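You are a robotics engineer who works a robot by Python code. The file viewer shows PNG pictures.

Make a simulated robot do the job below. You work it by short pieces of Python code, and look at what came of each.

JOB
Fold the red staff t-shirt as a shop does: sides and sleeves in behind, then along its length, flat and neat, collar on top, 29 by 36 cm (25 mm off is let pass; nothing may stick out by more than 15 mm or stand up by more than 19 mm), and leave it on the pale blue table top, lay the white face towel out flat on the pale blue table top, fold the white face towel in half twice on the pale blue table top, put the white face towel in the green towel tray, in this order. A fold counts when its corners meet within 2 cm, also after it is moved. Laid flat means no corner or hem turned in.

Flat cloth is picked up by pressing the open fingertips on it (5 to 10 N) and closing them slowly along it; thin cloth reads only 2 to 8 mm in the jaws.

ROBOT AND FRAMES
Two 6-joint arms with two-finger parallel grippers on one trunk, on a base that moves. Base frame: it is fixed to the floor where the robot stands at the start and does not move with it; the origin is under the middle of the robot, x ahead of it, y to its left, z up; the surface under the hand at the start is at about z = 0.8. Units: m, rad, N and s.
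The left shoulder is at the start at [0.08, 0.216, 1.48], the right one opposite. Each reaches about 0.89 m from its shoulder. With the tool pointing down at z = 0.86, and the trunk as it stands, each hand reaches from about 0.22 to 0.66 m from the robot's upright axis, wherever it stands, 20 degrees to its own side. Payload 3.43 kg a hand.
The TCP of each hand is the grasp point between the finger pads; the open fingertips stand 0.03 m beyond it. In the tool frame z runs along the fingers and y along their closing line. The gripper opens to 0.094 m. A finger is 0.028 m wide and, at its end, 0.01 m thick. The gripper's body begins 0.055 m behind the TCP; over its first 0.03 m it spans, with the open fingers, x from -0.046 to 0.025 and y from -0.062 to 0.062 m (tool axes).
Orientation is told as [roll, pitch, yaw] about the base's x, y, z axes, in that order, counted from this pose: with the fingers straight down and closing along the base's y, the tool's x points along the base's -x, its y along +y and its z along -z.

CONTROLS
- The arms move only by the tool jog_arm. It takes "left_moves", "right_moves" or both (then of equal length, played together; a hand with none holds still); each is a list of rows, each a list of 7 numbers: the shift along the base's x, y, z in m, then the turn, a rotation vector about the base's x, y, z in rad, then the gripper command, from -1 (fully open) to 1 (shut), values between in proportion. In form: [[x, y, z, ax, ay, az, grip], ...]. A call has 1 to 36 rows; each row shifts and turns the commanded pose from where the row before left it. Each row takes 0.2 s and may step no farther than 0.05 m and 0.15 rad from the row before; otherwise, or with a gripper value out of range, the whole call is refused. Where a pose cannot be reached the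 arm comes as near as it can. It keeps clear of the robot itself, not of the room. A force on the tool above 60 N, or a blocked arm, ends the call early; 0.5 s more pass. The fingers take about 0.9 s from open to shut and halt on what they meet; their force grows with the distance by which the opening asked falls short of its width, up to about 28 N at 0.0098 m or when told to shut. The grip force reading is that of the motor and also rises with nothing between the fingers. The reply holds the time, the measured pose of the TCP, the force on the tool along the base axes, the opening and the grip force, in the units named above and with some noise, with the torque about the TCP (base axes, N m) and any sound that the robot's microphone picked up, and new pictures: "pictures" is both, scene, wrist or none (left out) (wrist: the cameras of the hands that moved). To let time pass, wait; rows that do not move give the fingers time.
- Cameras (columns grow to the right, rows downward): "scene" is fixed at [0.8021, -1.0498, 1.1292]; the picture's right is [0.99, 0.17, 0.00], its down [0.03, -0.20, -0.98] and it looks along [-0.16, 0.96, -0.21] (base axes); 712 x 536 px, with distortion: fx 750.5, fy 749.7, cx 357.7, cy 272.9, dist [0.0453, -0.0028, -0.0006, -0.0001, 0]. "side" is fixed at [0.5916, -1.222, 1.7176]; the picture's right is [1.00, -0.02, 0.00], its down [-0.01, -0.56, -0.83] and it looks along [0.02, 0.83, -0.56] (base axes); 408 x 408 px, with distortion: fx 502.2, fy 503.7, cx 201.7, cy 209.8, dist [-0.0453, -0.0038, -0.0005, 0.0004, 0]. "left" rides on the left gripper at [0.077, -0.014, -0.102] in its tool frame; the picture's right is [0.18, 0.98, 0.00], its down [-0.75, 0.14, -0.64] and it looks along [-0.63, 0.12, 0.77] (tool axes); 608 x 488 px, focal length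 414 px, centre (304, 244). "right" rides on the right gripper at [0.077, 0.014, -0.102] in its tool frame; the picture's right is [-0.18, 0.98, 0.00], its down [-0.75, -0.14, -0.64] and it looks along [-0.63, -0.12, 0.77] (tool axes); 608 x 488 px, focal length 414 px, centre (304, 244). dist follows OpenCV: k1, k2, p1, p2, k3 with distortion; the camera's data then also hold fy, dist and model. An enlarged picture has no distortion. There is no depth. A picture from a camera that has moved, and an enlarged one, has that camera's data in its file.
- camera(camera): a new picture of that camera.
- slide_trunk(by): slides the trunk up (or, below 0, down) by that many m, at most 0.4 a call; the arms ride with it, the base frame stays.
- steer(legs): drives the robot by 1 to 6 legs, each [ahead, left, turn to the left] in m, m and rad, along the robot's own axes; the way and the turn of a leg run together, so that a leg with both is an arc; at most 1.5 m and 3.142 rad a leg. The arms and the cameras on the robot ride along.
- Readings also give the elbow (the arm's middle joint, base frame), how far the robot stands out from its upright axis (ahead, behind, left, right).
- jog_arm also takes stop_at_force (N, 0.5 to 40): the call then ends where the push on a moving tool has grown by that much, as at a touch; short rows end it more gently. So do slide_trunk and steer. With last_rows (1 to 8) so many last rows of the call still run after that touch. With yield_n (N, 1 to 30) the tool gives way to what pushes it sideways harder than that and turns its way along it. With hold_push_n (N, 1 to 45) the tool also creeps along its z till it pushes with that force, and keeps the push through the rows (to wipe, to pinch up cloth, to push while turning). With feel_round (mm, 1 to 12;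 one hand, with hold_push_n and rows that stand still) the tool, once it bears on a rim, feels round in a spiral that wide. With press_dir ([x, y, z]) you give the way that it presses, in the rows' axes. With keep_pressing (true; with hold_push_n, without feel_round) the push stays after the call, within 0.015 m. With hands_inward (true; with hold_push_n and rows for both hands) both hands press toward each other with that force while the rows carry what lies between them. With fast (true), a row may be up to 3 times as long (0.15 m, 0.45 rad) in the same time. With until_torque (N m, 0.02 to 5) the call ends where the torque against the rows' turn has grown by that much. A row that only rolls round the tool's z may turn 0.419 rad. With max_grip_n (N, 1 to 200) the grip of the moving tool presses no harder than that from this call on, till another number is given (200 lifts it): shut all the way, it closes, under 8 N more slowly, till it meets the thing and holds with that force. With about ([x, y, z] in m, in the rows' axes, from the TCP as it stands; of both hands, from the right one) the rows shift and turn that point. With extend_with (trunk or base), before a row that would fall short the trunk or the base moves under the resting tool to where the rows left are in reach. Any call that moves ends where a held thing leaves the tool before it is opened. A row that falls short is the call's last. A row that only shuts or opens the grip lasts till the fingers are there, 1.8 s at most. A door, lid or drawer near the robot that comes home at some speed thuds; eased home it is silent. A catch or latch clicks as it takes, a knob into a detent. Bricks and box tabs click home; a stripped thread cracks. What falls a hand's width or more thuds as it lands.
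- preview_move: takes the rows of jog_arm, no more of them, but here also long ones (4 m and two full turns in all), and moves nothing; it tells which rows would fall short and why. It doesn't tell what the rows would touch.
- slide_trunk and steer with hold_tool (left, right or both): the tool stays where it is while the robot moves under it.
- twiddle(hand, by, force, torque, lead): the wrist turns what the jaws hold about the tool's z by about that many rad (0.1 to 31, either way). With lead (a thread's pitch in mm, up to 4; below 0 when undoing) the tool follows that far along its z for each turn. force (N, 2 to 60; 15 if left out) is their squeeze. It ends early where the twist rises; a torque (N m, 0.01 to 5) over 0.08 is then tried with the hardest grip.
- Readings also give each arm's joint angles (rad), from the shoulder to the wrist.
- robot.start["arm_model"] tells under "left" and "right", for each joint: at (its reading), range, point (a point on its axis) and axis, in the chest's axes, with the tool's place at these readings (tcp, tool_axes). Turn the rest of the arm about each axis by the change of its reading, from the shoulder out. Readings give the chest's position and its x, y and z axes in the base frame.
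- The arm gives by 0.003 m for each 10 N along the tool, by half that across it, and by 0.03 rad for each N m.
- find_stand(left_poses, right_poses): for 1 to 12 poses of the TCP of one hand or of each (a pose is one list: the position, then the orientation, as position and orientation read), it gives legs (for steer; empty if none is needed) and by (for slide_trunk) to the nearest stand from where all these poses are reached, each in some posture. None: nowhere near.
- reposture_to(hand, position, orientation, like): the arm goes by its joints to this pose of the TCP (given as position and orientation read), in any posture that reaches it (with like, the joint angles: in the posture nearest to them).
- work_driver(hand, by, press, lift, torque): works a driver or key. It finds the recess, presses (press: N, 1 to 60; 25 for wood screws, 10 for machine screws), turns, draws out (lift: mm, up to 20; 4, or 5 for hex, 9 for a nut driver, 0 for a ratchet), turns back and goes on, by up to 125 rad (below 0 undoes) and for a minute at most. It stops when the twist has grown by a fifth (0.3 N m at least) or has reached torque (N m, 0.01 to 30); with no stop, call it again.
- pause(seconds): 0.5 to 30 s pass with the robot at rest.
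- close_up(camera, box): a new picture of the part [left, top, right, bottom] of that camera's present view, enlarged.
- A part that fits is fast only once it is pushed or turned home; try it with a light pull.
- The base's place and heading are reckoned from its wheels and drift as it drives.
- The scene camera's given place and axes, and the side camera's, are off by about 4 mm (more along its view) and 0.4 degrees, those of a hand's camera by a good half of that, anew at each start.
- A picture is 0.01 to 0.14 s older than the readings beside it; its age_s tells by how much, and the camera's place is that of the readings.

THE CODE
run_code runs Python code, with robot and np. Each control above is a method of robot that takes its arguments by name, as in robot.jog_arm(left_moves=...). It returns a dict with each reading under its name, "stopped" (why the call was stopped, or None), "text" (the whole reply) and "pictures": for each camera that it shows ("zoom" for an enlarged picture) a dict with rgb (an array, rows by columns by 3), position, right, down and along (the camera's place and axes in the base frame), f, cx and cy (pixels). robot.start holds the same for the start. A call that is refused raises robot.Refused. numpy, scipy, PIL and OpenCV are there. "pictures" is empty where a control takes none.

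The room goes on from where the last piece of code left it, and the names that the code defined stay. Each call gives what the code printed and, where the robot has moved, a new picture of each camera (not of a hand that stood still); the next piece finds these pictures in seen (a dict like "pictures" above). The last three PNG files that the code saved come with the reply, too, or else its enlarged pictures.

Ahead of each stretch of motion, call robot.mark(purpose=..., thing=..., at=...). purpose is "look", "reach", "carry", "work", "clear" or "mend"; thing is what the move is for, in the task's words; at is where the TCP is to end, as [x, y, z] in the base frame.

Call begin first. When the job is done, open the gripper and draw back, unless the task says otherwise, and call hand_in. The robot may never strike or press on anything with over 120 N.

Request:
begin()

```text
The code runs in /workdir/runs/start0.
time: 0.0
left_position: [0.5763, 0.1491, 1.0401]
left_orientation: [0.0, 0.0, 0.0]
left_wrist_force: [0.0, 0.0, 0.0]
left_ft_torque: [0.0, 0.0, 0.0]
left_gripper_width: 0.094
left_gripper_force: 0.1
left_joint angles: [-0.133, 0.447, 0.0, 1.48, 0.0, -1.927, 0.133]
left_elbow: [0.268, 0.19, 1.169]
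right_position: [0.4135, -0.2605, 1.0144]
right_orientation: [0.0, -0.003, 0.002]
right_wrist_force: [0.0, 0.0, 0.0]
right_ft_torque: [0.0, 0.0, 0.0]
right_gripper_width: 0.094
right_gripper_force: 0.0
right_joint angles: [0.134, -0.012, 0.0, 2.025, 0.002, -2.011, -0.134]
right_elbow: [0.112, -0.22, 1.117]
trunk travel left (down, up): [-0.811, 0.029]
robot x, y, heading: [0.0065, -0.002, 0.002]
stands out: [0.62, 0.33, 0.3, 0.32]
chest position: [0.0003, 0.0, 1.4799]
chest axes: [[1.0, 0.0, -0.0002], [0.0, 1.0, 0.0], [0.0002, 0.0, 1.0]]
at 0 s; pictures: scene, right, left, side
```

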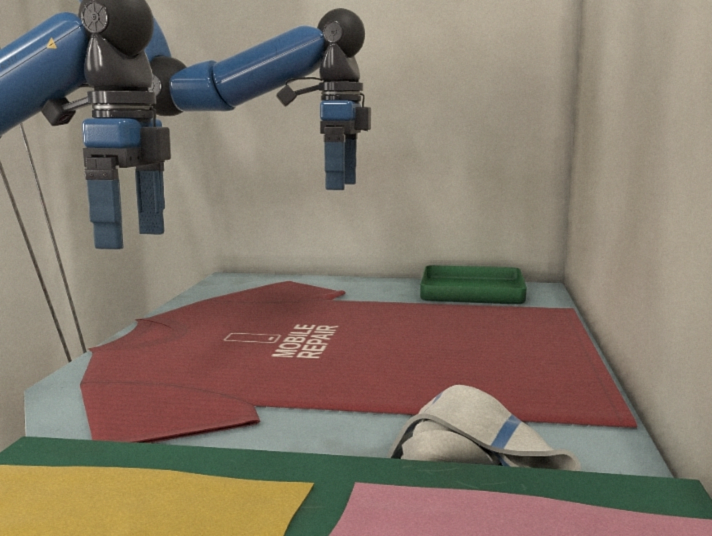

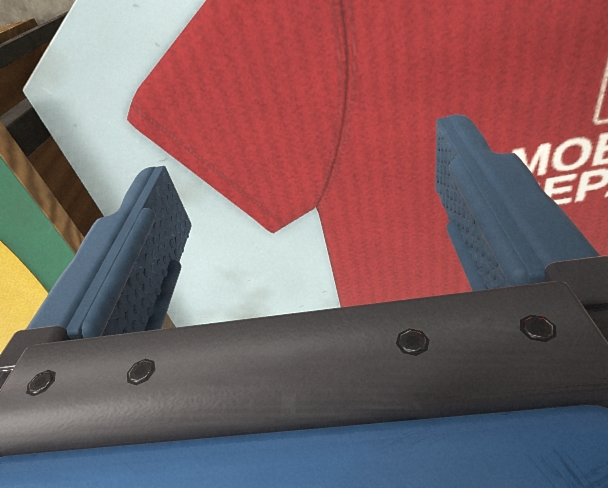

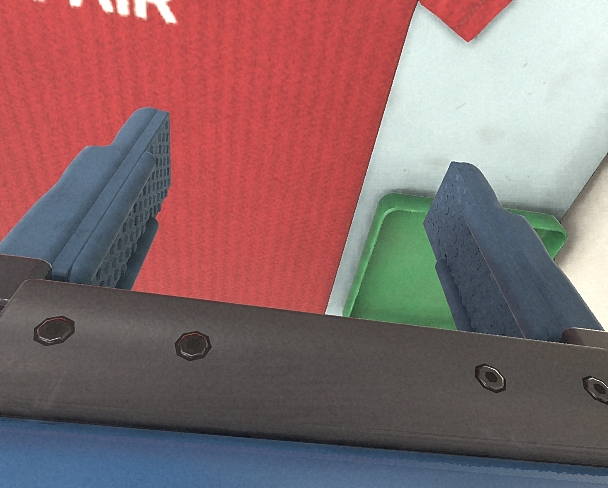

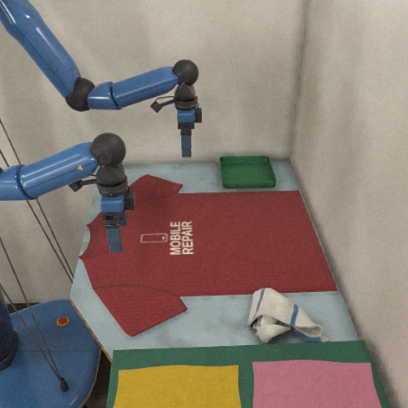

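```python
import cv2, json
from PIL import Image
print(robot.start.keys())
for k,v in robot.start['pictures'].items():
    print(k, {a:(b if a!='rgb' else b.shape) for a,b in v.items()})
print(robot.start['arm_model'])
def save(p,name,scale=1):
    im=p['rgb'] if isinstance(p,dict) else p
    im=np.asarray(im).astype(np.uint8)
    if scale!=1: im=cv2.resize(im,None,fx=scale,fy=scale,interpolation=cv2.INTER_CUBIC)
    Image.fromarray(im).save(name)
r=robot.close_up(camera='side',box=[40,130,400,408])
print({a:(b if a!='rgb' else b.shape) for a,b in r['pictures']['zoom'].items()})
Z1=r['pictures']['zoom']
r=robot.close_up(camera='scene',box=[0,240,400,536]); Z2=r['pictures']['zoom']
r=robot.close_up(camera='scene',box=[312,240,712,536]); Z3=r['pictures']['zoom']
```

```text
dict_keys(['stopped', 'text', 'time', 'left_position', 'left_orientation', 'left_wrist_force', 'left_ft_torque', 'left_gripper_width', 'left_gripper_force', 'left_joint angles', 'left_elbow', 'right_position', 'right_orientation', 'right_wrist_force', 'right_ft_torque', 'right_gripper_width', 'right_gripper_force', 'right_joint angles', 'right_elbow', 'trunk travel left (down, up)', 'robot x, y, heading', 'stands out', 'chest position', 'chest axes', 'pictures', 'arm_model'])
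scene {'position': array([ 0.8021, -1.0498,  1.1292]), 'right': array([0.9861, 0.1664, 0.    ]), 'down': array([ 0.0343, -0.2032, -0.9785]), 'along': array([-0.1628,  0.9649, -0.2061]), 'f': 750.5, 'cx': 357.7, 'cy': 272.9, 'fy': 749.7, 'dist': array([ 0.0453, -0.0028, -0.0006, -0.0001,  0.    ]), 'model': 'radial', 'age_s': 0.095, 'rgb': (536, 712, 3)}
right {'position': array([ 0.3363, -0.2459,  1.1166]), 'right': array([1.837e-01, 9.830e-01, 4.000e-04]), 'down': array([ 0.7519, -0.1409,  0.6441]), 'along': array([ 0.6332, -0.1181, -0.7649]), 'f': 413.9, 'cx': 304.0, 'cy': 244.0, 'age_s': 0.029, 'rgb': (488, 608, 3)}
left {'position': array([0.5002, 0.1341, 1.1425]), 'right': array([-1.835e-01,  9.830e-01, -3.000e-04]), 'down': array([0.7536, 0.1409, 0.642 ]), 'along': array([ 0.6312,  0.1175, -0.7666]), 'f': 413.9, 'cx': 304.0, 'cy': 244.0, 'age_s': 0.051, 'rgb': (488, 608, 3)}
side {'position': array([ 0.5916, -1.222 ,  1.7176]), 'right': array([ 0.9997, -0.0241,  0.    ]), 'down': array([-0.0135, -0.562 , -0.827 ]), 'along': array([ 0.0199,  0.8268, -0.5622]), 'f': 502.2, 'cx': 201.7, 'cy': 209.8, 'fy': 503.7, 'dist': array([-0.0453, -0.0038, -0.0005,  0.0004,  0.    ]), 'model': 'radial', 'age_s': 0.082, 'rgb': (408, 408, 3)}
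{'left': {'at': [-0.13334, 0.4468, 0.0, 1.48074, -0.00017, -1.92719, 0.13299], 'range': [[-1.8675, 1.8675], [-1.15192, 2.16421], [0.0, 0.0], [0.03491, 2.56563], [-2.86234, 2.86234], [-2.00713, 2.00713], [-3.00197, 3.00197]], 'point': [[0.0796, 0.2157, 0.1021], [0.0797, 0.2157, 0.0002], [0.1262, 0.2094, -0.0978], [0.268, 0.1904, -0.3106], [0.3752, 0.176, -0.3098], [0.5757, 0.1491, -0.2343], [0.5758, 0.1491, -0.3043]], 'axis': [[-0.0002, 0.0, 1.0], [-0.1329, -0.9911, 0.0], [0.0, 0.0, 0.0], [-0.1329, -0.9911, 0.0], [-0.9286, 0.1246, -0.3494], [-0.1329, -0.9911, -0.0002], [-0.0006, -0.0001, 1.0]], 'slides': [False, False, False, False, False, False, False], 'tcp': [0.5758, 0.1492, -0.4393], 'tool_axes': [[-1.0, 0.0002, -0.0006], [0.0002, 1.0, 0.0001], [0.0006, 0.0001, -1.0]]}, 'right': {'at': [0.13439, -0.01169, 0.0, 2.02458, 0.00105, -2.0101, -0.13474], 'range': [[-1.8675, 1.8675], [-1.15192, 2.16421], [0.0, 0.0], [0.03491, 2.56563], [-2.86234, 2.86234], [-2.00713, 2.00713], [-3.00197, 3.00197]], 'point': [[0.0796, -0.2156, 0.1021], [0.0797, -0.2156, 0.0002], [0.0784, -0.2154, -0.1085], [0.1122, -0.22, -0.3626], [0.2189, -0.2344, -0.3526], [0.4123, -0.2605, -0.2601], [0.4126, -0.2605, -0.3301]], 'axis': [[0.0002, 0.0, -1.0], [-0.1339, -0.991, 0.0], [0.0, 0.0, 0.0], [-0.1339, -0.991, 0.0], [0.8956, -0.121, 0.4281], [-0.1334, -0.9911, -0.001], [0.0032, 0.0006, -1.0]], 'slides': [False, False, False, False, False, False, False], 'tcp': [0.413, -0.2604, -0.4651], 'tool_axes': [[-1.0, -0.0009, -0.0032], [-0.0009, 1.0, 0.0006], [0.0032, 0.0006, -1.0]]}}
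{'position': array([ 0.5916, -1.222 ,  1.7176]), 'right': array([ 0.9997, -0.0241,  0.    ]), 'down': array([-0.0135, -0.562 , -0.827 ]), 'along': array([ 0.0199,  0.8268, -0.5622]), 'f': 561.2, 'cx': 183.0, 'cy': 170.3, 'age_s': 0.082, 'rgb': (408, 408, 3)}
at 0 s; pictures: 002_zoom.png, 003_zoom.png, 004_zoom.png
```

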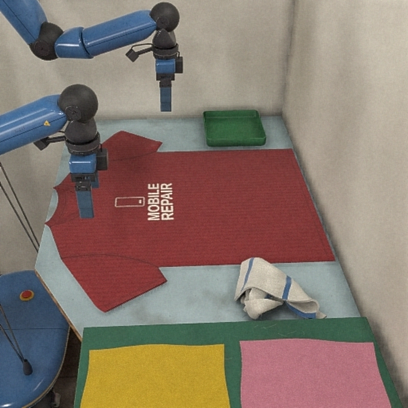

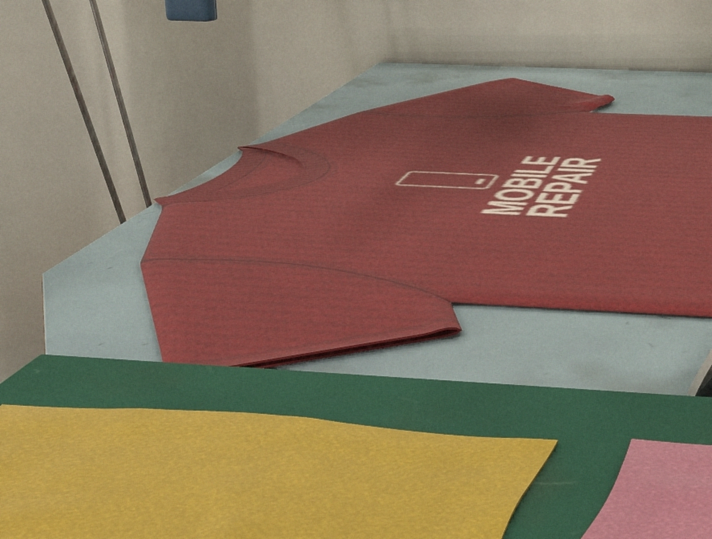

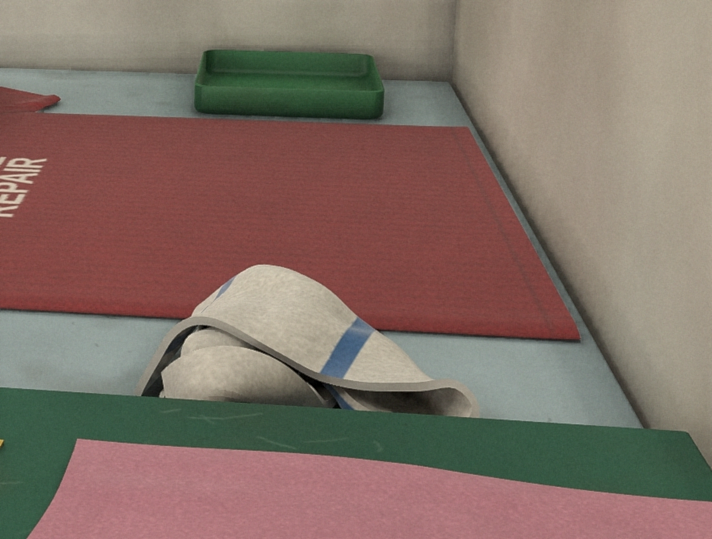

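```python
def proj(p,P):
    P=np.asarray(P,float); d=P-p['position']
    x=d@p['right']; y=d@p['down']; z=d@p['along']
    x=x/z; y=y/z
    if 'dist' in p:
        k1,k2,p1,p2,k3=p['dist']; r2=x*x+y*y
        rad=1+k1*r2+k2*r2*r2+k3*r2**3
        x,y=x*rad+2*p1*x*y+p2*(r2+2*x*x), y*rad+p1*(r2+2*y*y)+2*p2*x*y
    u=p['f']*x+p['cx']; v=p.get('fy',p['f'])*y+p['cy']
    u=np.where(z>0.01,u,-1e4)
    return np.stack([u,v],-1)
def ray(p,uv):
    u,v=uv
    x=(u-p['cx'])/p['f']; y=(v-p['cy'])/p.get('fy',p['f'])
    if 'dist' in p:
        K=np.array([[p['f'],0,p['cx']],[0,p.get('fy',p['f']),p['cy']],[0,0,1]])
        x,y=cv2.undistortPoints(np.array([[[u,v]]],float),K,np.array(p['dist']))[0,0]
    d=x*p['right']+y*p['down']+p['along']
    return d/np.linalg.norm(d)
def onz(p,uv,z=0.8):
    d=ray(p,uv); t=(z-p['position'][2])/d[2]
    return p['position']+t*d
def tri(*obs):
    A=np.zeros((3,3)); b=np.zeros(3)
    for p,uv in obs:
        d=ray(p,uv); M=np.eye(3)-np.outer(d,d); A+=M; b+=M@p['position']
    X=np.linalg.solve(A,b)
    return X,[float(np.linalg.norm(proj(p,X)-np.array(uv))) for p,uv in obs]
def ortho(p,z=0.8,xr=(0.15,1.15),yr=(-0.7,0.65),res=0.00125,grid=0.1,name=None,pts=None):
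    # picture: up = +x, left = +y
    xs=np.arange(xr[1],xr[0],-res); ys=np.arange(yr[1],yr[0],-res)
    X,Y=np.meshgrid(xs,ys,indexing='ij')
    uv=proj(p,np.stack([X,Y,np.full_like(X,z)],-1)).astype(np.float32)
    im=cv2.remap(np.asarray(p['rgb']).astype(np.uint8),uv[...,0],uv[...,1],cv2.INTER_CUBIC)
    im=np.ascontiguousarray(im)
    if grid:
        ov=im.copy()
        for x in np.arange(np.ceil(xr[0]/grid)*grid,xr[1],grid):
            r=int(round((xr[1]-x)/res)); cv2.line(ov,(0,r),(im.shape[1],r),(255,255,0),1)
        for y in np.arange(np.ceil(yr[0]/grid)*grid,yr[1],grid):
            c=int(round((yr[1]-y)/res)); cv2.line(ov,(c,0),(c,im.shape[0]),(255,255,0),1)
        im=cv2.addWeighted(im,0.7,ov,0.3,0)
        for x in np.arange(np.ceil(xr[0]/grid)*grid,xr[1],grid):
            r=int(round((xr[1]-x)/res)); cv2.putText(im,'%.2f'%x,(2,r-2),0,0.4,(255,255,0),1)
        for y in np.arange(np.ceil(yr[0]/grid)*grid,yr[1],grid):
            c=int(round((yr[1]-y)/res)); cv2.putText(im,'%.2f'%y,(c+2,12),0,0.4,(255,255,0),1)
    if pts is not None:
        for q in pts:
            cv2.circle(im,(int(round((yr[1]-q[1])/res)),int(round((xr[1]-q[0])/res))),3,(0,255,255),-1)
    if name: Image.fromarray(im).save(name)
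    return im
S0=robot.start['pictures']
ortho(S0['side'],name='a.png'); ortho(S0['scene'],name='b.png')
a=ortho(S0['right']); b=ortho(S0['left'])
c=np.where((np.arange(a.shape[1])[None,:,None]<int((0.65+0.02)/0.00125)),b,a)
save(c,'c.png')
```

```text
at 0 s; pictures: a.png, b.png, c.png
```

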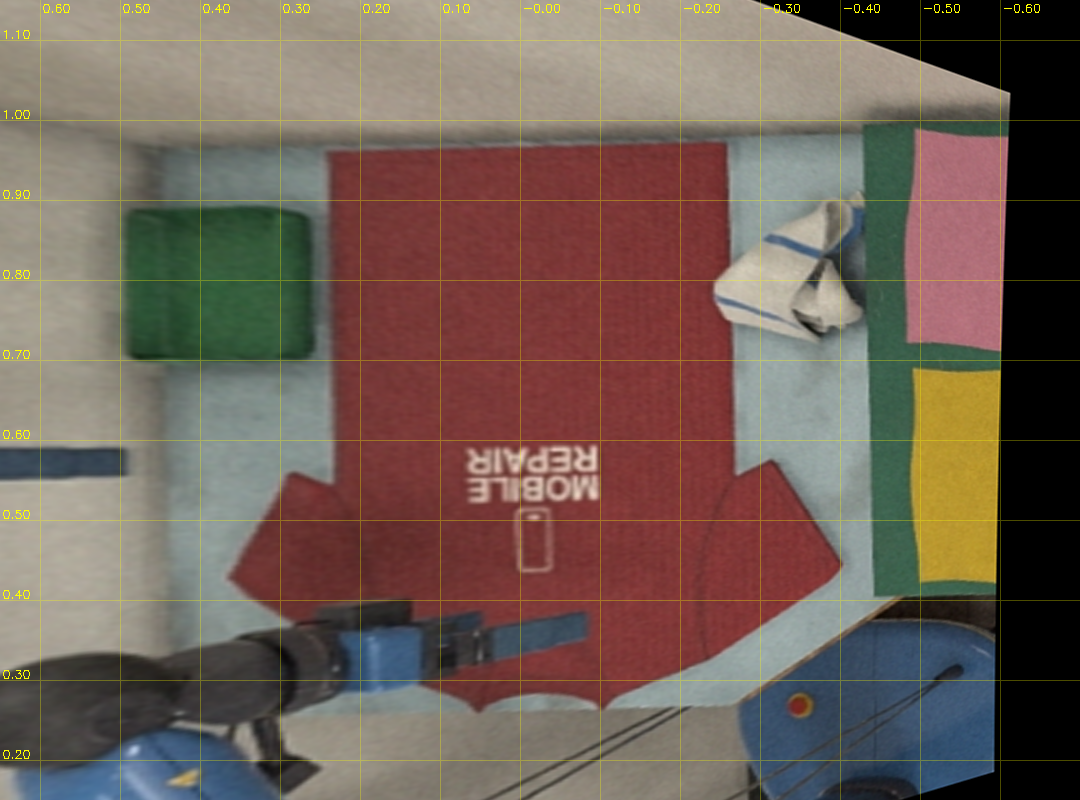

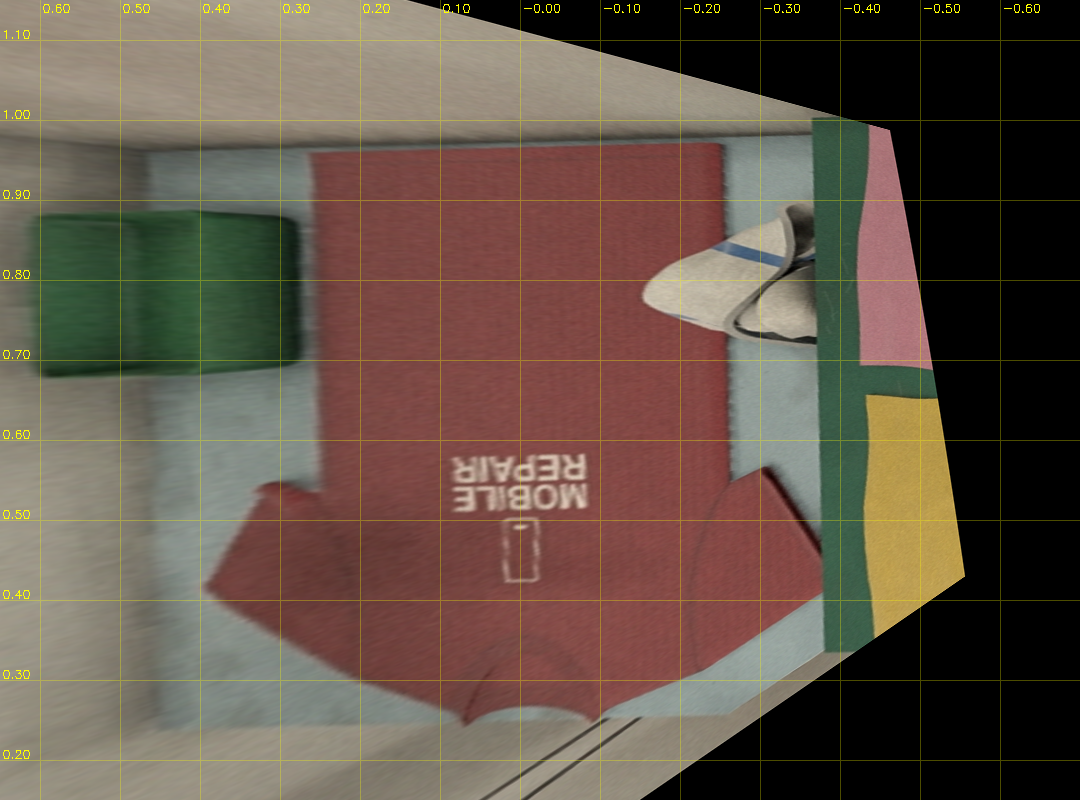

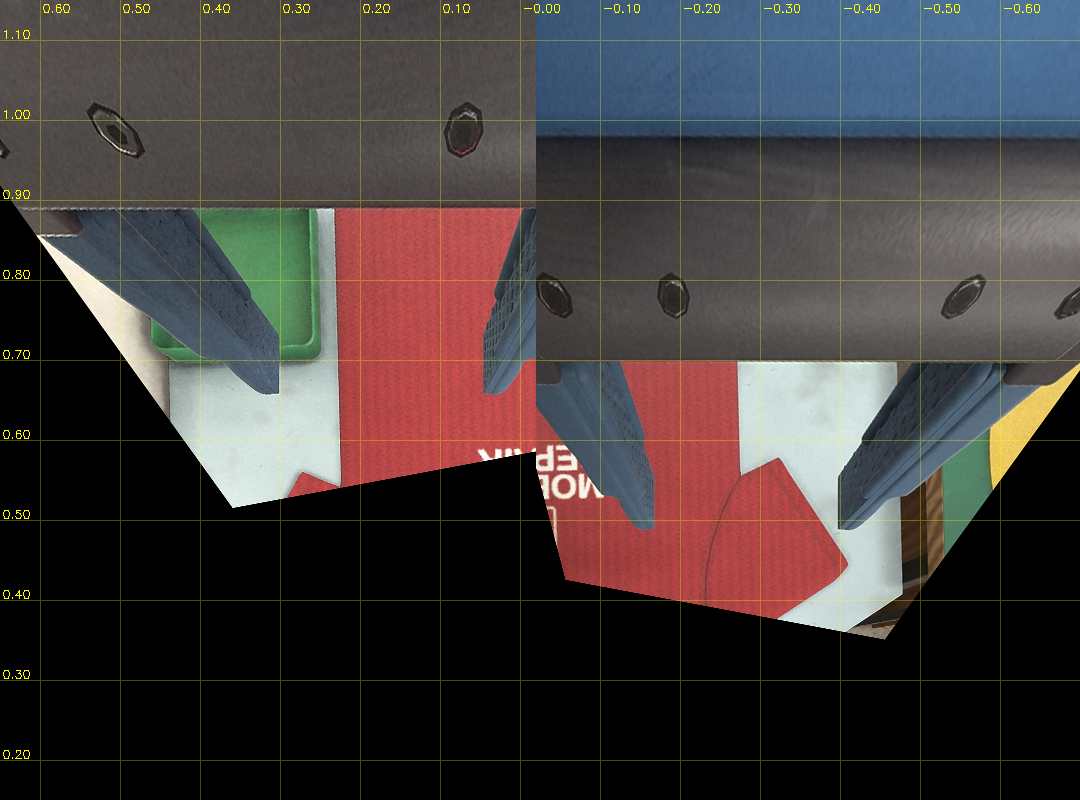

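```python
import time
def zoom(cam,box,name=None):
    p=robot.close_up(camera=cam,box=list(map(int,box)))['pictures']['zoom']
    if name: save(p,name)
    return p
z1=zoom('scene',[70,300,190,390]); z2=zoom('scene',[160,380,280,470]); z3=zoom('side',[0,230,178,408])
```

```text
at 0 s; pictures: 005_zoom.png, 006_zoom.png, 007_zoom.png
```

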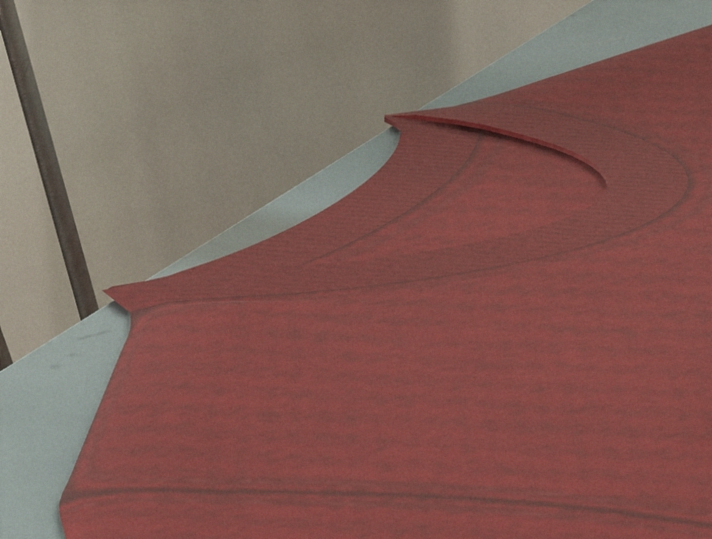

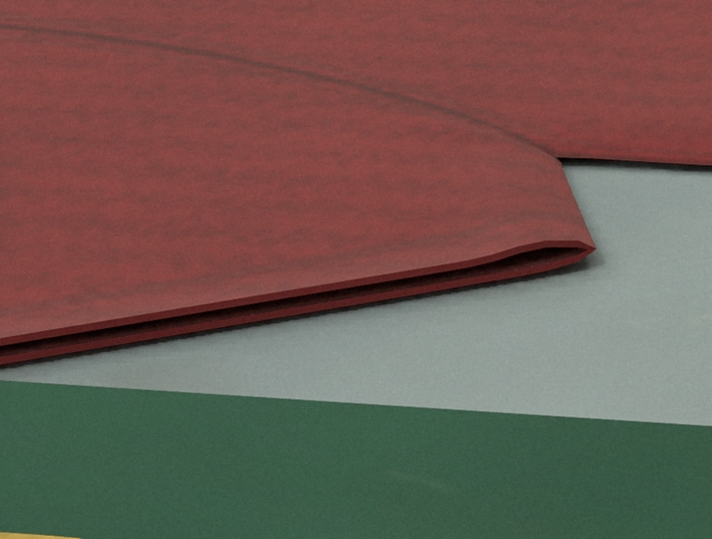

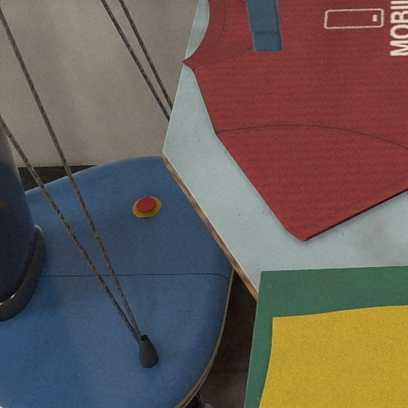

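```python
z4=zoom('side',[235,265,345,375]); z5=zoom('scene',[540,330,700,490]); z6=zoom('side',[205,130,325,250])
```

```text
at 0 s; pictures: 008_zoom.png, 009_zoom.png, 010_zoom.png
```

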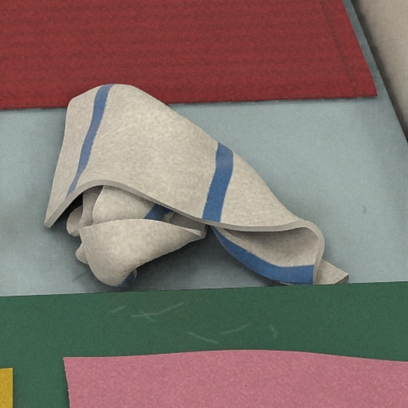

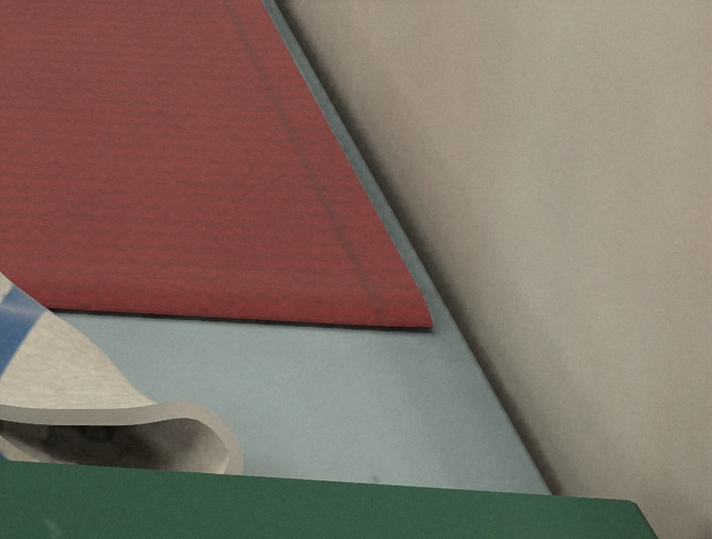

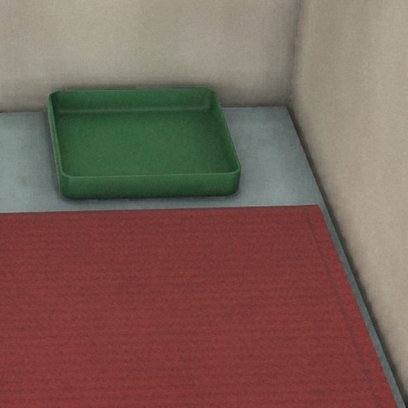

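```python
save(S0['side'],'a.png',3); save(S0['scene'],'b.png',2)
for k in ['left','right']: pass
save(np.hstack([S0['left']['rgb'],S0['right']['rgb']]),'c.png',1)
import os, shutil
print(os.cpu_count(), shutil.which('gcc'), shutil.which('cc'))
```

```text
2 None None
at 0 s; pictures: a.png, b.png, c.png
```

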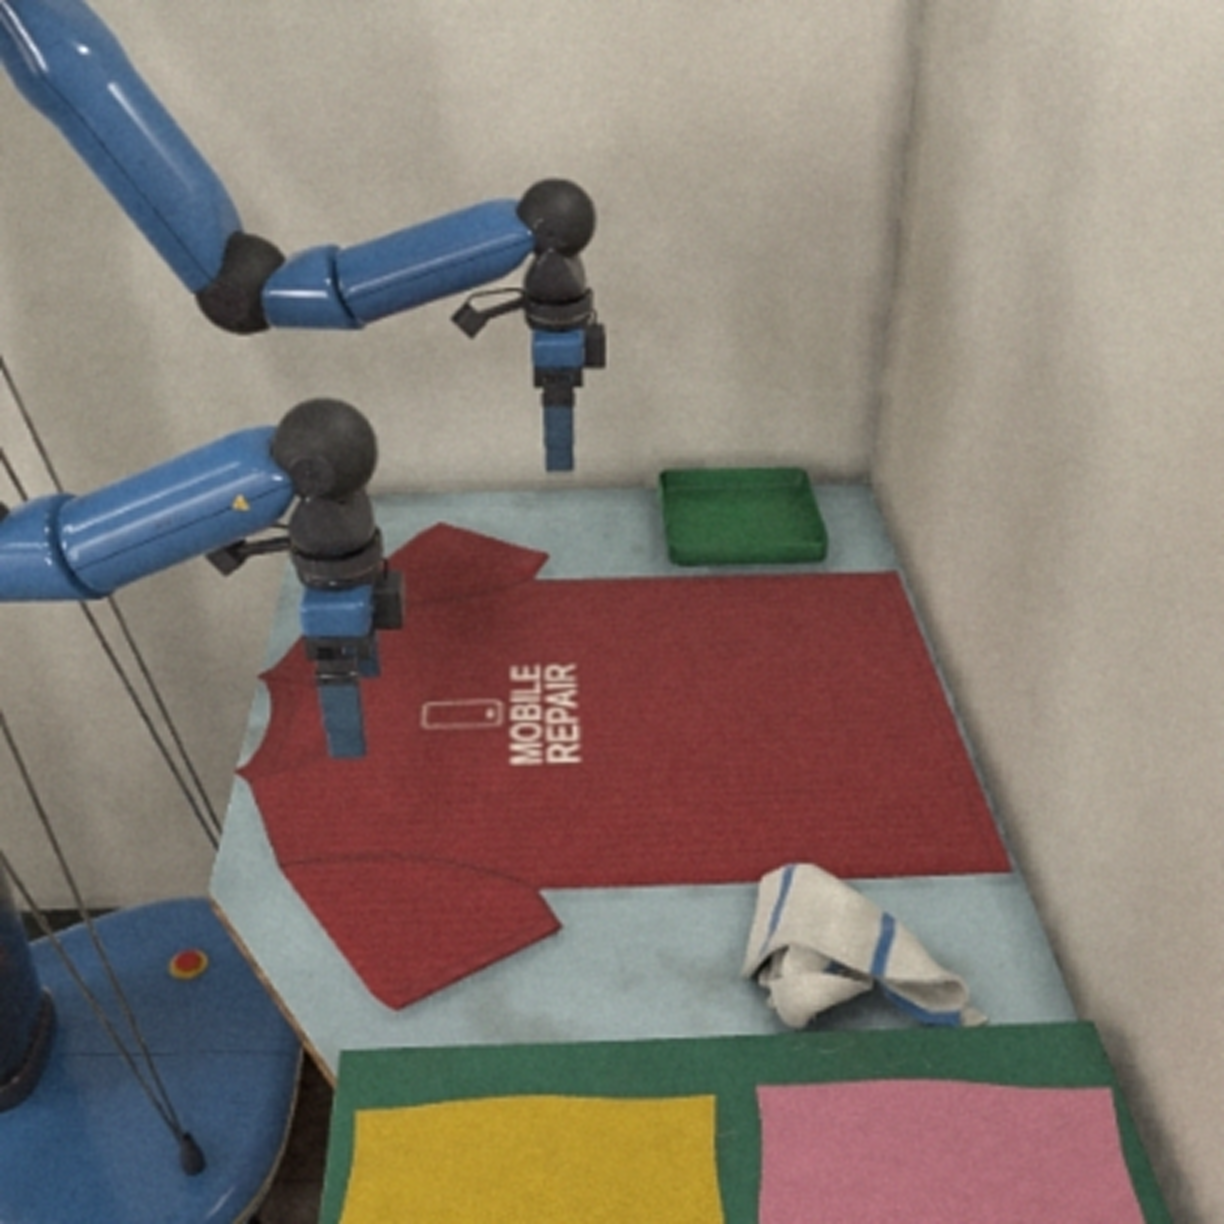

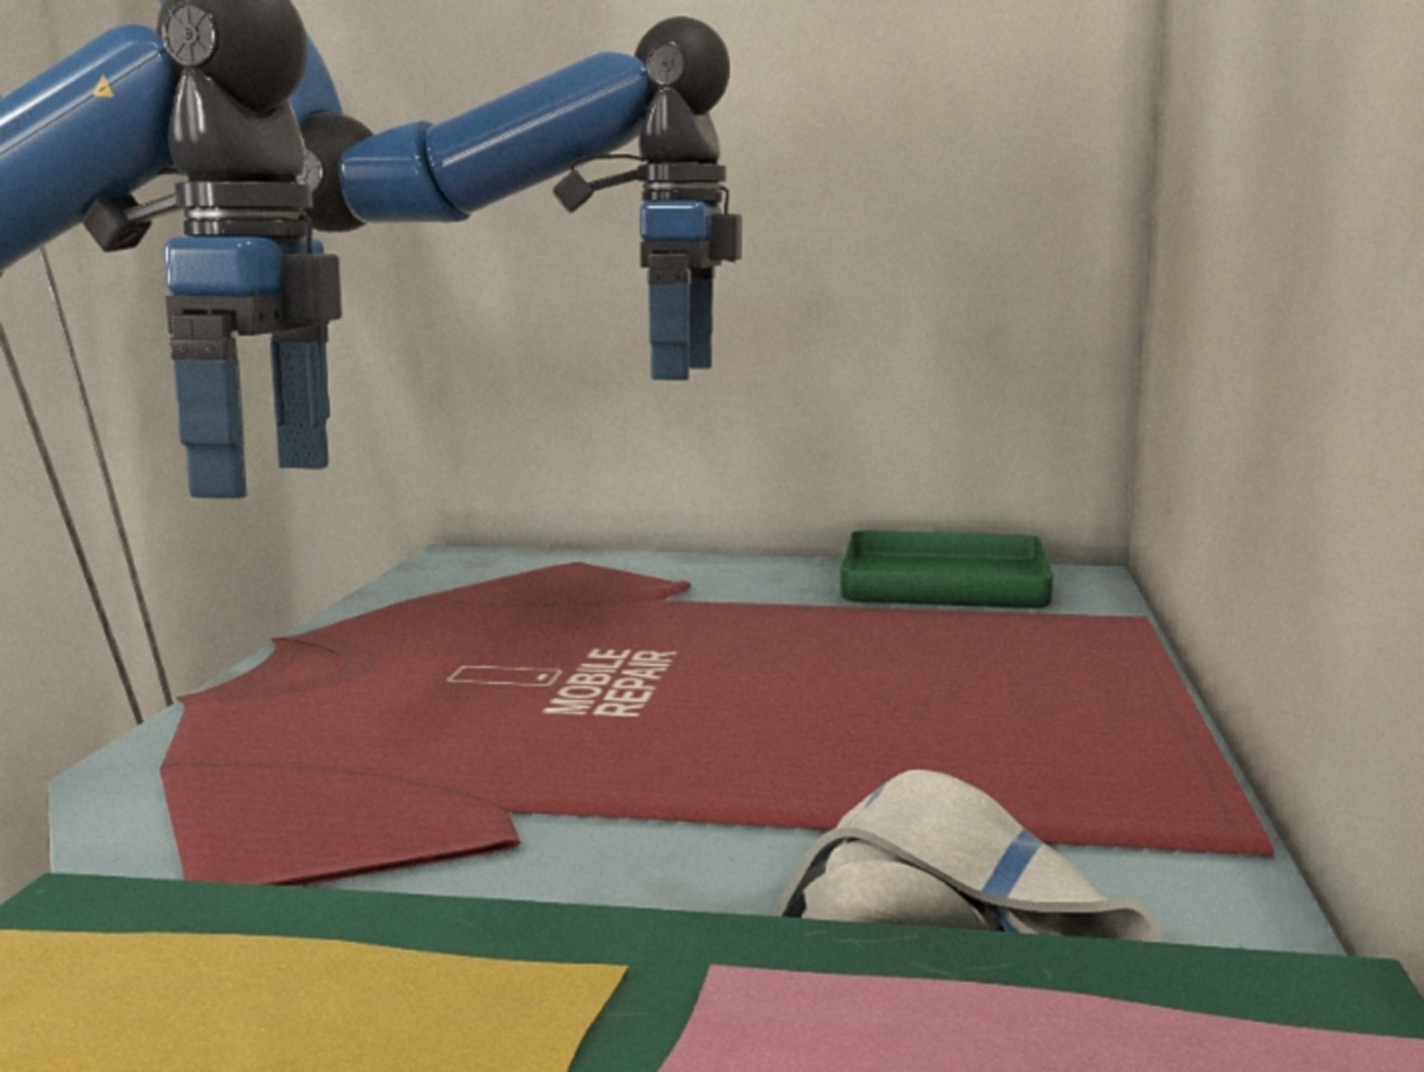

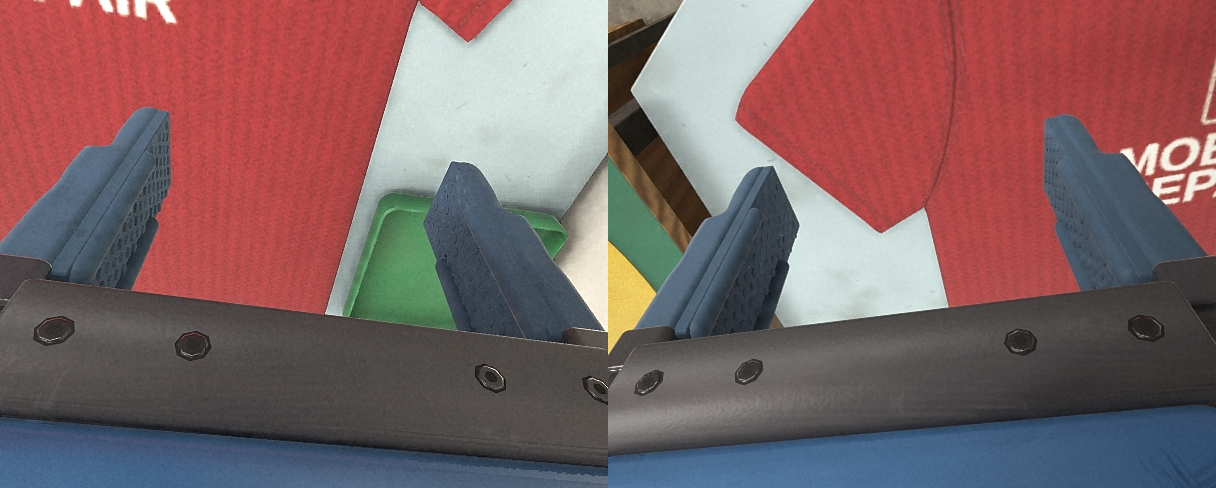

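```python
from scipy.optimize import least_squares
from scipy.spatial.transform import Rotation as Rot
side={'rsl':(561,927),'rap':(541,889),'rtip':(398,1009),'rsh':(280,864),'rneck':(236,771),'lneck':(258,677),'ltip':(441,522),'lsl':(549,553),'lap':(536,579),'hemL':(897,572),'hemR':(1010,871),'tA':(210,889),'tBL':(872,484),'gN':(341,1051),'gF':(1090,1022),'yel':(715,1095),'pink':(757,1086),'Lf':(559,470),'Rf':(348,756)}
scene={'rsl':(521,844),'rap':(511,812),'rsh':(161,768),'rneck':(177,697),'lneck':(273,639),'ltip':(578,562),'lsl':(691,584),'lap':(666,601),'hemL':(1146,617),'hemR':(1273,854),'tA':(48,783),'tBL':(1125,565),'gN':(50,873),'gF':(1398,960),'yel':(627,967),'pink':(711,965),'Lf':(670,379),'Rf':(218,497),'tFL':(430,545)}
obs={'side':{k:(np.array(v)+0.5)/3-0.5 for k,v in side.items()},'scene':{k:(np.array(v)+0.5)/2-0.5 for k,v in scene.items()},
 'right':{'rsl':np.array([273,233.]),'rap':np.array([317,207.]),'rtip':np.array([127,120.]),'tB':np.array([23,91.])},'left':{'lsl':np.array([468,42.]),'lap':np.array([419,2.])}}
names=sorted({k for o in obs.values() for k in o})
cams=['side','scene','right','left']
def adj(p,d):
    R=Rot.from_rotvec(d[3:]).as_matrix(); q=dict(p)
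    q['position']=p['position']+d[:3]
    for k in ['right','down','along']: q[k]=R@p[k]
    return q
X0=[]
for n in names:
    o=[(S0[c],obs[c][n]) for c in cams if n in obs[c]]
    X0.append(tri(*o)[0] if len(o)>1 else onz(*o[0]))
X0=np.array(X0)
flat={'rsl':.004,'rap':.003,'rtip':.003,'rsh':.003,'rneck':.004,'lneck':.004,'ltip':.003,'lsl':.005,'lap':.003,'hemL':.003,'hemR':.003,'tA':0,'tBL':0,'tB':0,'tFL':0}
known={'Lf':np.array([0.5763,0.1491-0.057,1.0101]),'Rf':np.array([0.4135,-0.2605-0.057,0.9844])}
def res(v):
    D=v[:24].reshape(4,6); zt=v[24]; X=v[25:].reshape(-1,3); r=[]
    for i,c in enumerate(cams):
        q=adj(S0[c],D[i]); s=1 if i<2 else .55
        r+=list(D[i,:3]/(0.004*s))+list(D[i,3:]/(0.005*s))
        for n,uv in obs[c].items(): r+=list((proj(q,X[names.index(n)])-uv)/(0.7 if i<2 else 1.5))
    for n,h in flat.items(): r.append((X[names.index(n)][2]-zt-h)/0.0015)
    for n,P in known.items(): r+=list((X[names.index(n)]-P)/0.002)
    return np.array(r)
sol=least_squares(res,np.r_[np.zeros(24),0.8,X0.ravel()])
D=sol.x[:24].reshape(4,6); print(D.round(4),sol.x[24],sol.cost)
XP=dict(zip(names,sol.x[25:].reshape(-1,3)))
for n in names: print(n,XP[n].round(4))
CAL=dict(zip(cams,D))
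C0={c:adj(S0[c],CAL[c]) for c in cams}
# stays
def line_from(p,uv1,uv2):
    n=np.cross(ray(p,uv1),ray(p,uv2)); n/=np.linalg.norm(n); return n,n@p['position']
for z in [0.2,0.25,0.3,0.35]: print(z,'anchor',onz(C0['side'],(193/3,1165/3),z).round(3),'estop',onz(C0['side'],(188/3,965/3),z).round(3),'col',onz(C0['side'],(56/3,1030/3),z).round(3),'front',onz(C0['side'],(303/3,1052/3),z).round(3))
for (a,b),(c,d) in [(((0,450),(215,850)),((0,325),(140,720))),(((0,360),(220,835)),((44,250),(170,702)))]:
    n1,d1=line_from(C0['side'],np.array(a)/3,np.array(b)/3); n2,d2=line_from(C0['scene'],np.array(c)/2,np.array(d)/2)
    for z in [0.3,0.8,1.2]:
        print(z,np.linalg.solve(np.array([n1,n2,[0,0,1]]),[d1,d2,z]).round(3))
```

```text
[[ 0.0005 -0.0025  0.001  -0.0023  0.0007  0.0015]
 [-0.0008  0.0027 -0.003  -0.0028 -0.0005 -0.0023]
 [ 0.     -0.0005 -0.0007 -0.0002  0.0003 -0.0002]
 [ 0.0006 -0.0001 -0.0001 -0.0001 -0.0003  0.0002]] 0.798411423089342 9.540918035898034
Lf [0.5758 0.0923 1.0104]
Rf [ 0.4136 -0.3172  0.9852]
gF [ 0.9705 -0.4774  0.8502]
gN [ 0.4156 -0.4892  0.8498]
hemL [0.9577 0.2283 0.8016]
hemR [ 0.9684 -0.2642  0.8012]
lap [0.5434 0.2265 0.7998]
lneck [0.2612 0.0411 0.8021]
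lsl [0.5598 0.2711 0.8044]
ltip [0.4295 0.3558 0.8014]
pink [ 0.7137 -0.5311  0.8524]
rap [ 0.5555 -0.2753  0.8009]
rneck [ 0.2641 -0.1123  0.8025]
rsh [ 0.3248 -0.2417  0.8015]
rsl [ 0.5752 -0.3219  0.8027]
rtip [ 0.4445 -0.4091  0.8016]
tA [ 0.2678 -0.2686  0.7987]
tB [ 0.4091 -0.4786  0.7984]
tBL [0.9617 0.4408 0.799 ]
tFL [0.2529 0.4239 0.7984]
yel [ 0.683  -0.5388  0.853 ]
0.2 anchor [ 0.128 -0.112  0.2  ] estop [0.058 0.207 0.2  ] col [-0.092  0.096  0.2  ] front [0.235 0.056 0.2  ]
0.25 anchor [ 0.143 -0.148  0.25 ] estop [0.076 0.16  0.25 ] col [-0.069  0.053  0.25 ] front [0.247 0.014 0.25 ]
0.3 anchor [ 0.158 -0.185  0.3  ] estop [0.093 0.113 0.3  ] col [-0.047  0.009  0.3  ] front [ 0.259 -0.028  0.3  ]
0.35 anchor [ 0.174 -0.222  0.35 ] estop [0.111 0.066 0.35 ] col [-0.024 -0.034  0.35 ] front [ 0.27  -0.071  0.35 ]
0.3 [0.191 0.14  0.3  ]
0.8 [0.109 0.06  0.8  ]
1.2 [ 0.043 -0.005  1.2  ]
0.3 [0.203 0.128 0.3  ]
0.8 [0.099 0.132 0.8  ]
1.2 [0.016 0.135 1.2  ]
at 0 s; pictures: none, as the robot has not moved
```

```python
AM=robot.start['arm_model']
R0=np.diag([-1.,1,-1])
def rv(v): return Rot.from_rotvec(v).as_matrix()
def Rz(a): return rv([0,0,a])
def Ry(a): return rv([0,a,0])
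def Rx(a): return rv([a,0,0])
def ori2R(o): return Rot.from_euler('xyz',o).as_matrix()@R0
def R2ori(R): return Rot.from_matrix(R@R0.T).as_euler('xyz')
def fk(h,q,full=False):
    m=AM[h]; R=np.eye(3); t=np.zeros(3); pts=[]; ax=[]
    for i in range(7):
        a=np.array(m['axis'][i]); p=np.array(m['point'][i])
        pts.append(R@p+t); ax.append(R@a)
        if i==2: continue
        Ri=rv(a/np.linalg.norm(a)*(q[i]-m['at'][i]))
        t=R@(p-Ri@p)+t; R=R@Ri
    P=R@np.array(m['tcp'])+t; T=R@np.array(m['tool_axes']).T
    return (P,T,np.array(pts),np.array(ax)) if full else (P,T)
def ik(h,P,T,q0=None,it=60):
    m=AM[h]; q=np.array(m['at'] if q0 is None else q0,float); rg=np.array(m['range'])
    for k in range(it):
        p,t,pts,ax=fk(h,q,True)
        e=np.r_[P-p,0.3*Rot.from_matrix(T@t.T).as_rotvec()]
        if np.linalg.norm(e)<1e-4: break
        J=np.vstack([np.cross(ax,p-pts).T,0.3*ax.T])
        for _ in range(3):
            dq=J.T@np.linalg.solve(J@J.T+1e-4*np.eye(6),e)
            bad=((q<=rg[:,0]+1e-6)&(dq<0))|((q>=rg[:,1]-1e-6)&(dq>0))
            if not (bad&(np.abs(J).sum(0)>0)).any(): break
            J[:,bad]=0
        dq*=min(1,0.4/np.abs(dq).max()); q=np.clip(q+dq,rg[:,0],rg[:,1])
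    return q,np.linalg.norm(e)
st=robot.start
def row_to(h,P,T,g=-1,s=None):
    s=s or st
    return list(np.array(P)-np.array(s[h+'_position']))+list(Rot.from_matrix(T@ori2R(s[h+'_orientation']).T).as_rotvec())+[g]
r=robot.preview_move(left_moves=[row_to('left',[0.35,-0.1,0.85],R0)],right_moves=[row_to('right',[0.4,-0.6,1.0],R0)])
print(r)
r=robot.preview_move(left_moves=[row_to('left',[0.25,-0.3,1.0],R0)],right_moves=[row_to('right',[0.4,-0.7,1.0],R0)])
print(r['text'])
def pose(P,T): return list(map(float,P))+list(map(float,R2ori(T)))
r=robot.find_stand(left_poses=[pose([0.325,-0.165,0.83],R0)],right_poses=[pose([0.92,-0.165,0.83],Ry(-0.5)@R0)])
print(r)
```

```text
{'stopped': None, 'text': 'every row is in reach', 'every row is in reach': '', 'pictures': {}}
left hand would fall short: row 1 (row 1: the arm would meet the robot's body; short by 0.149 m and 0.0 rad; no clear posture reaches the last pose from here; it does with the base -0.141 m ahead and -0.141 to the left; with extend_with the robot looks for a place from which the rows are in reach)
{'stopped': None, 'text': 'legs: None\nby: None', 'legs': None, 'by': None, 'pictures': {}}
at 0 s; pictures: scene, side
```

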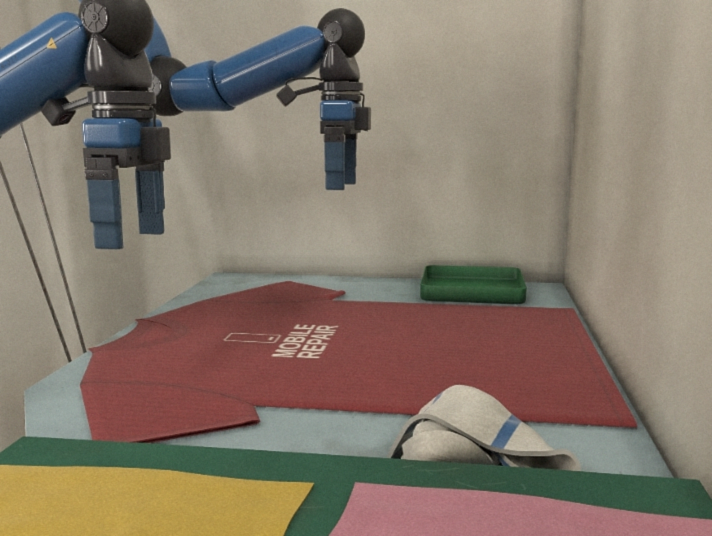

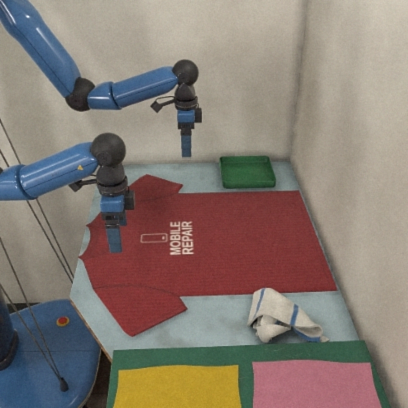

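```python
def prev_path(paths,s=None):
    s=s or st; kw={}
    for h,pl in paths.items():
        P=np.array(s[h+'_position']); T=ori2R(s[h+'_orientation']); rows=[]
        for Pn,Tn in pl:
            rows.append(list(map(float,np.array(Pn)-P))+list(map(float,Rot.from_matrix(Tn@T.T).as_rotvec()))+[-1]); P=np.array(Pn); T=Tn
        kw[h+'_moves']=rows
    return robot.preview_move(**kw)['text']
sh=np.array([0.08,0.216,1.48])
t0=time.time()
for dz,tilt in [(-0.55,0),(-0.4,0.1),(-0.3,0.4),(-0.2,0.6)]:
  for rad in [0.35,0.45,0.55,0.62]:
    out=[]
    for b in [-40,-50,-60,-70,-80,-90]:
        pl=[]
        for bb in [0,b/2,b]:
            a=np.radians(bb); pl.append((sh+[rad*np.cos(a),rad*np.sin(a),dz],Rz(a)@Ry(-tilt)@R0))
        Rr=(np.array([0.1,-0.75,1.05]),Rz(-1.5)@R0)
        tx=prev_path({'left':pl,'right':[Rr]*3})
        ok='every row' in tx
        if not ok:
            out.append((b,tx[:130])); break
    print(dz,rad,out)
print(time.time()-t0)
```

```text
-0.55 0.35 [(-40, 'right hand would fall short: row 1 (row 1: joint 5 at its end (1 is at the shoulder); short by 0.534 m and 1.379 rad; another post')]
-0.55 0.45 [(-40, 'right hand would fall short: row 1 (row 1: joint 5 at its end (1 is at the shoulder); short by 0.534 m and 1.379 rad; another post')]
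-0.55 0.55 [(-40, 'right hand would fall short: row 1 (row 1: joint 5 at its end (1 is at the shoulder); short by 0.534 m and 1.379 rad; another post')]
-0.55 0.62 [(-40, 'left hand would fall short: row 1, 2, 3 (row 1: the arm is stretched; short by 0.028 m and 0.0 rad; the last pose is in reach with')]
-0.4 0.35 [(-40, 'left hand would fall short: row 1, 2, 3 (row 1: joint 5 at its end (1 is at the shoulder); short by 0.11 m and 0.052 rad; no clear')]
-0.4 0.45 [(-40, 'left hand would fall short: row 1, 2, 3 (row 1: joint 5 at its end (1 is at the shoulder); short by 0.022 m and 0.017 rad; no clea')]
-0.4 0.55 [(-40, 'right hand would fall short: row 1 (row 1: joint 5 at its end (1 is at the shoulder); short by 0.534 m and 1.379 rad; another post')]
-0.4 0.62 [(-40, 'right hand would fall short: row 1 (row 1: joint 5 at its end (1 is at the shoulder); short by 0.534 m and 1.379 rad; another post')]
-0.3 0.35 [(-40, 'left hand would fall short: row 1, 2, 3 (row 1: joint 5 at its end (1 is at the shoulder); short by 0.153 m and 0.279 rad; no clea')]
-0.3 0.45 [(-40, 'left hand would fall short: row 1, 2, 3 (row 1: joint 5 at its end (1 is at the shoulder); short by 0.069 m and 0.175 rad; no clea')]
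-0.3 0.55 [(-40, 'right hand would fall short: row 1 (row 1: joint 5 at its end (1 is at the shoulder); short by 0.534 m and 1.379 rad; another post')]
-0.3 0.62 [(-40, 'right hand would fall short: row 1 (row 1: joint 5 at its end (1 is at the shoulder); short by 0.534 m and 1.379 rad; another post')]
-0.2 0.35 [(-40, 'left hand would fall short: row 1, 2, 3 (row 1: joint 5 at its end (1 is at the shoulder); short by 0.235 m and 0.489 rad; no clea')]
-0.2 0.45 [(-40, 'left hand would fall short: row 1, 2, 3 (row 1: joint 5 at its end (1 is at the shoulder); short by 0.181 m and 0.419 rad; no clea')]
-0.2 0.55 [(-40, 'right hand would fall short: row 1 (row 1: joint 5 at its end (1 is at the shoulder); short by 0.534 m and 1.379 rad; another post')]
-0.2 0.62 [(-40, 'right hand would fall short: row 1 (row 1: joint 5 at its end (1 is at the shoulder); short by 0.534 m and 1.379 rad; another post')]
3.1136531829833984
at 0 s; pictures: scene, side
```

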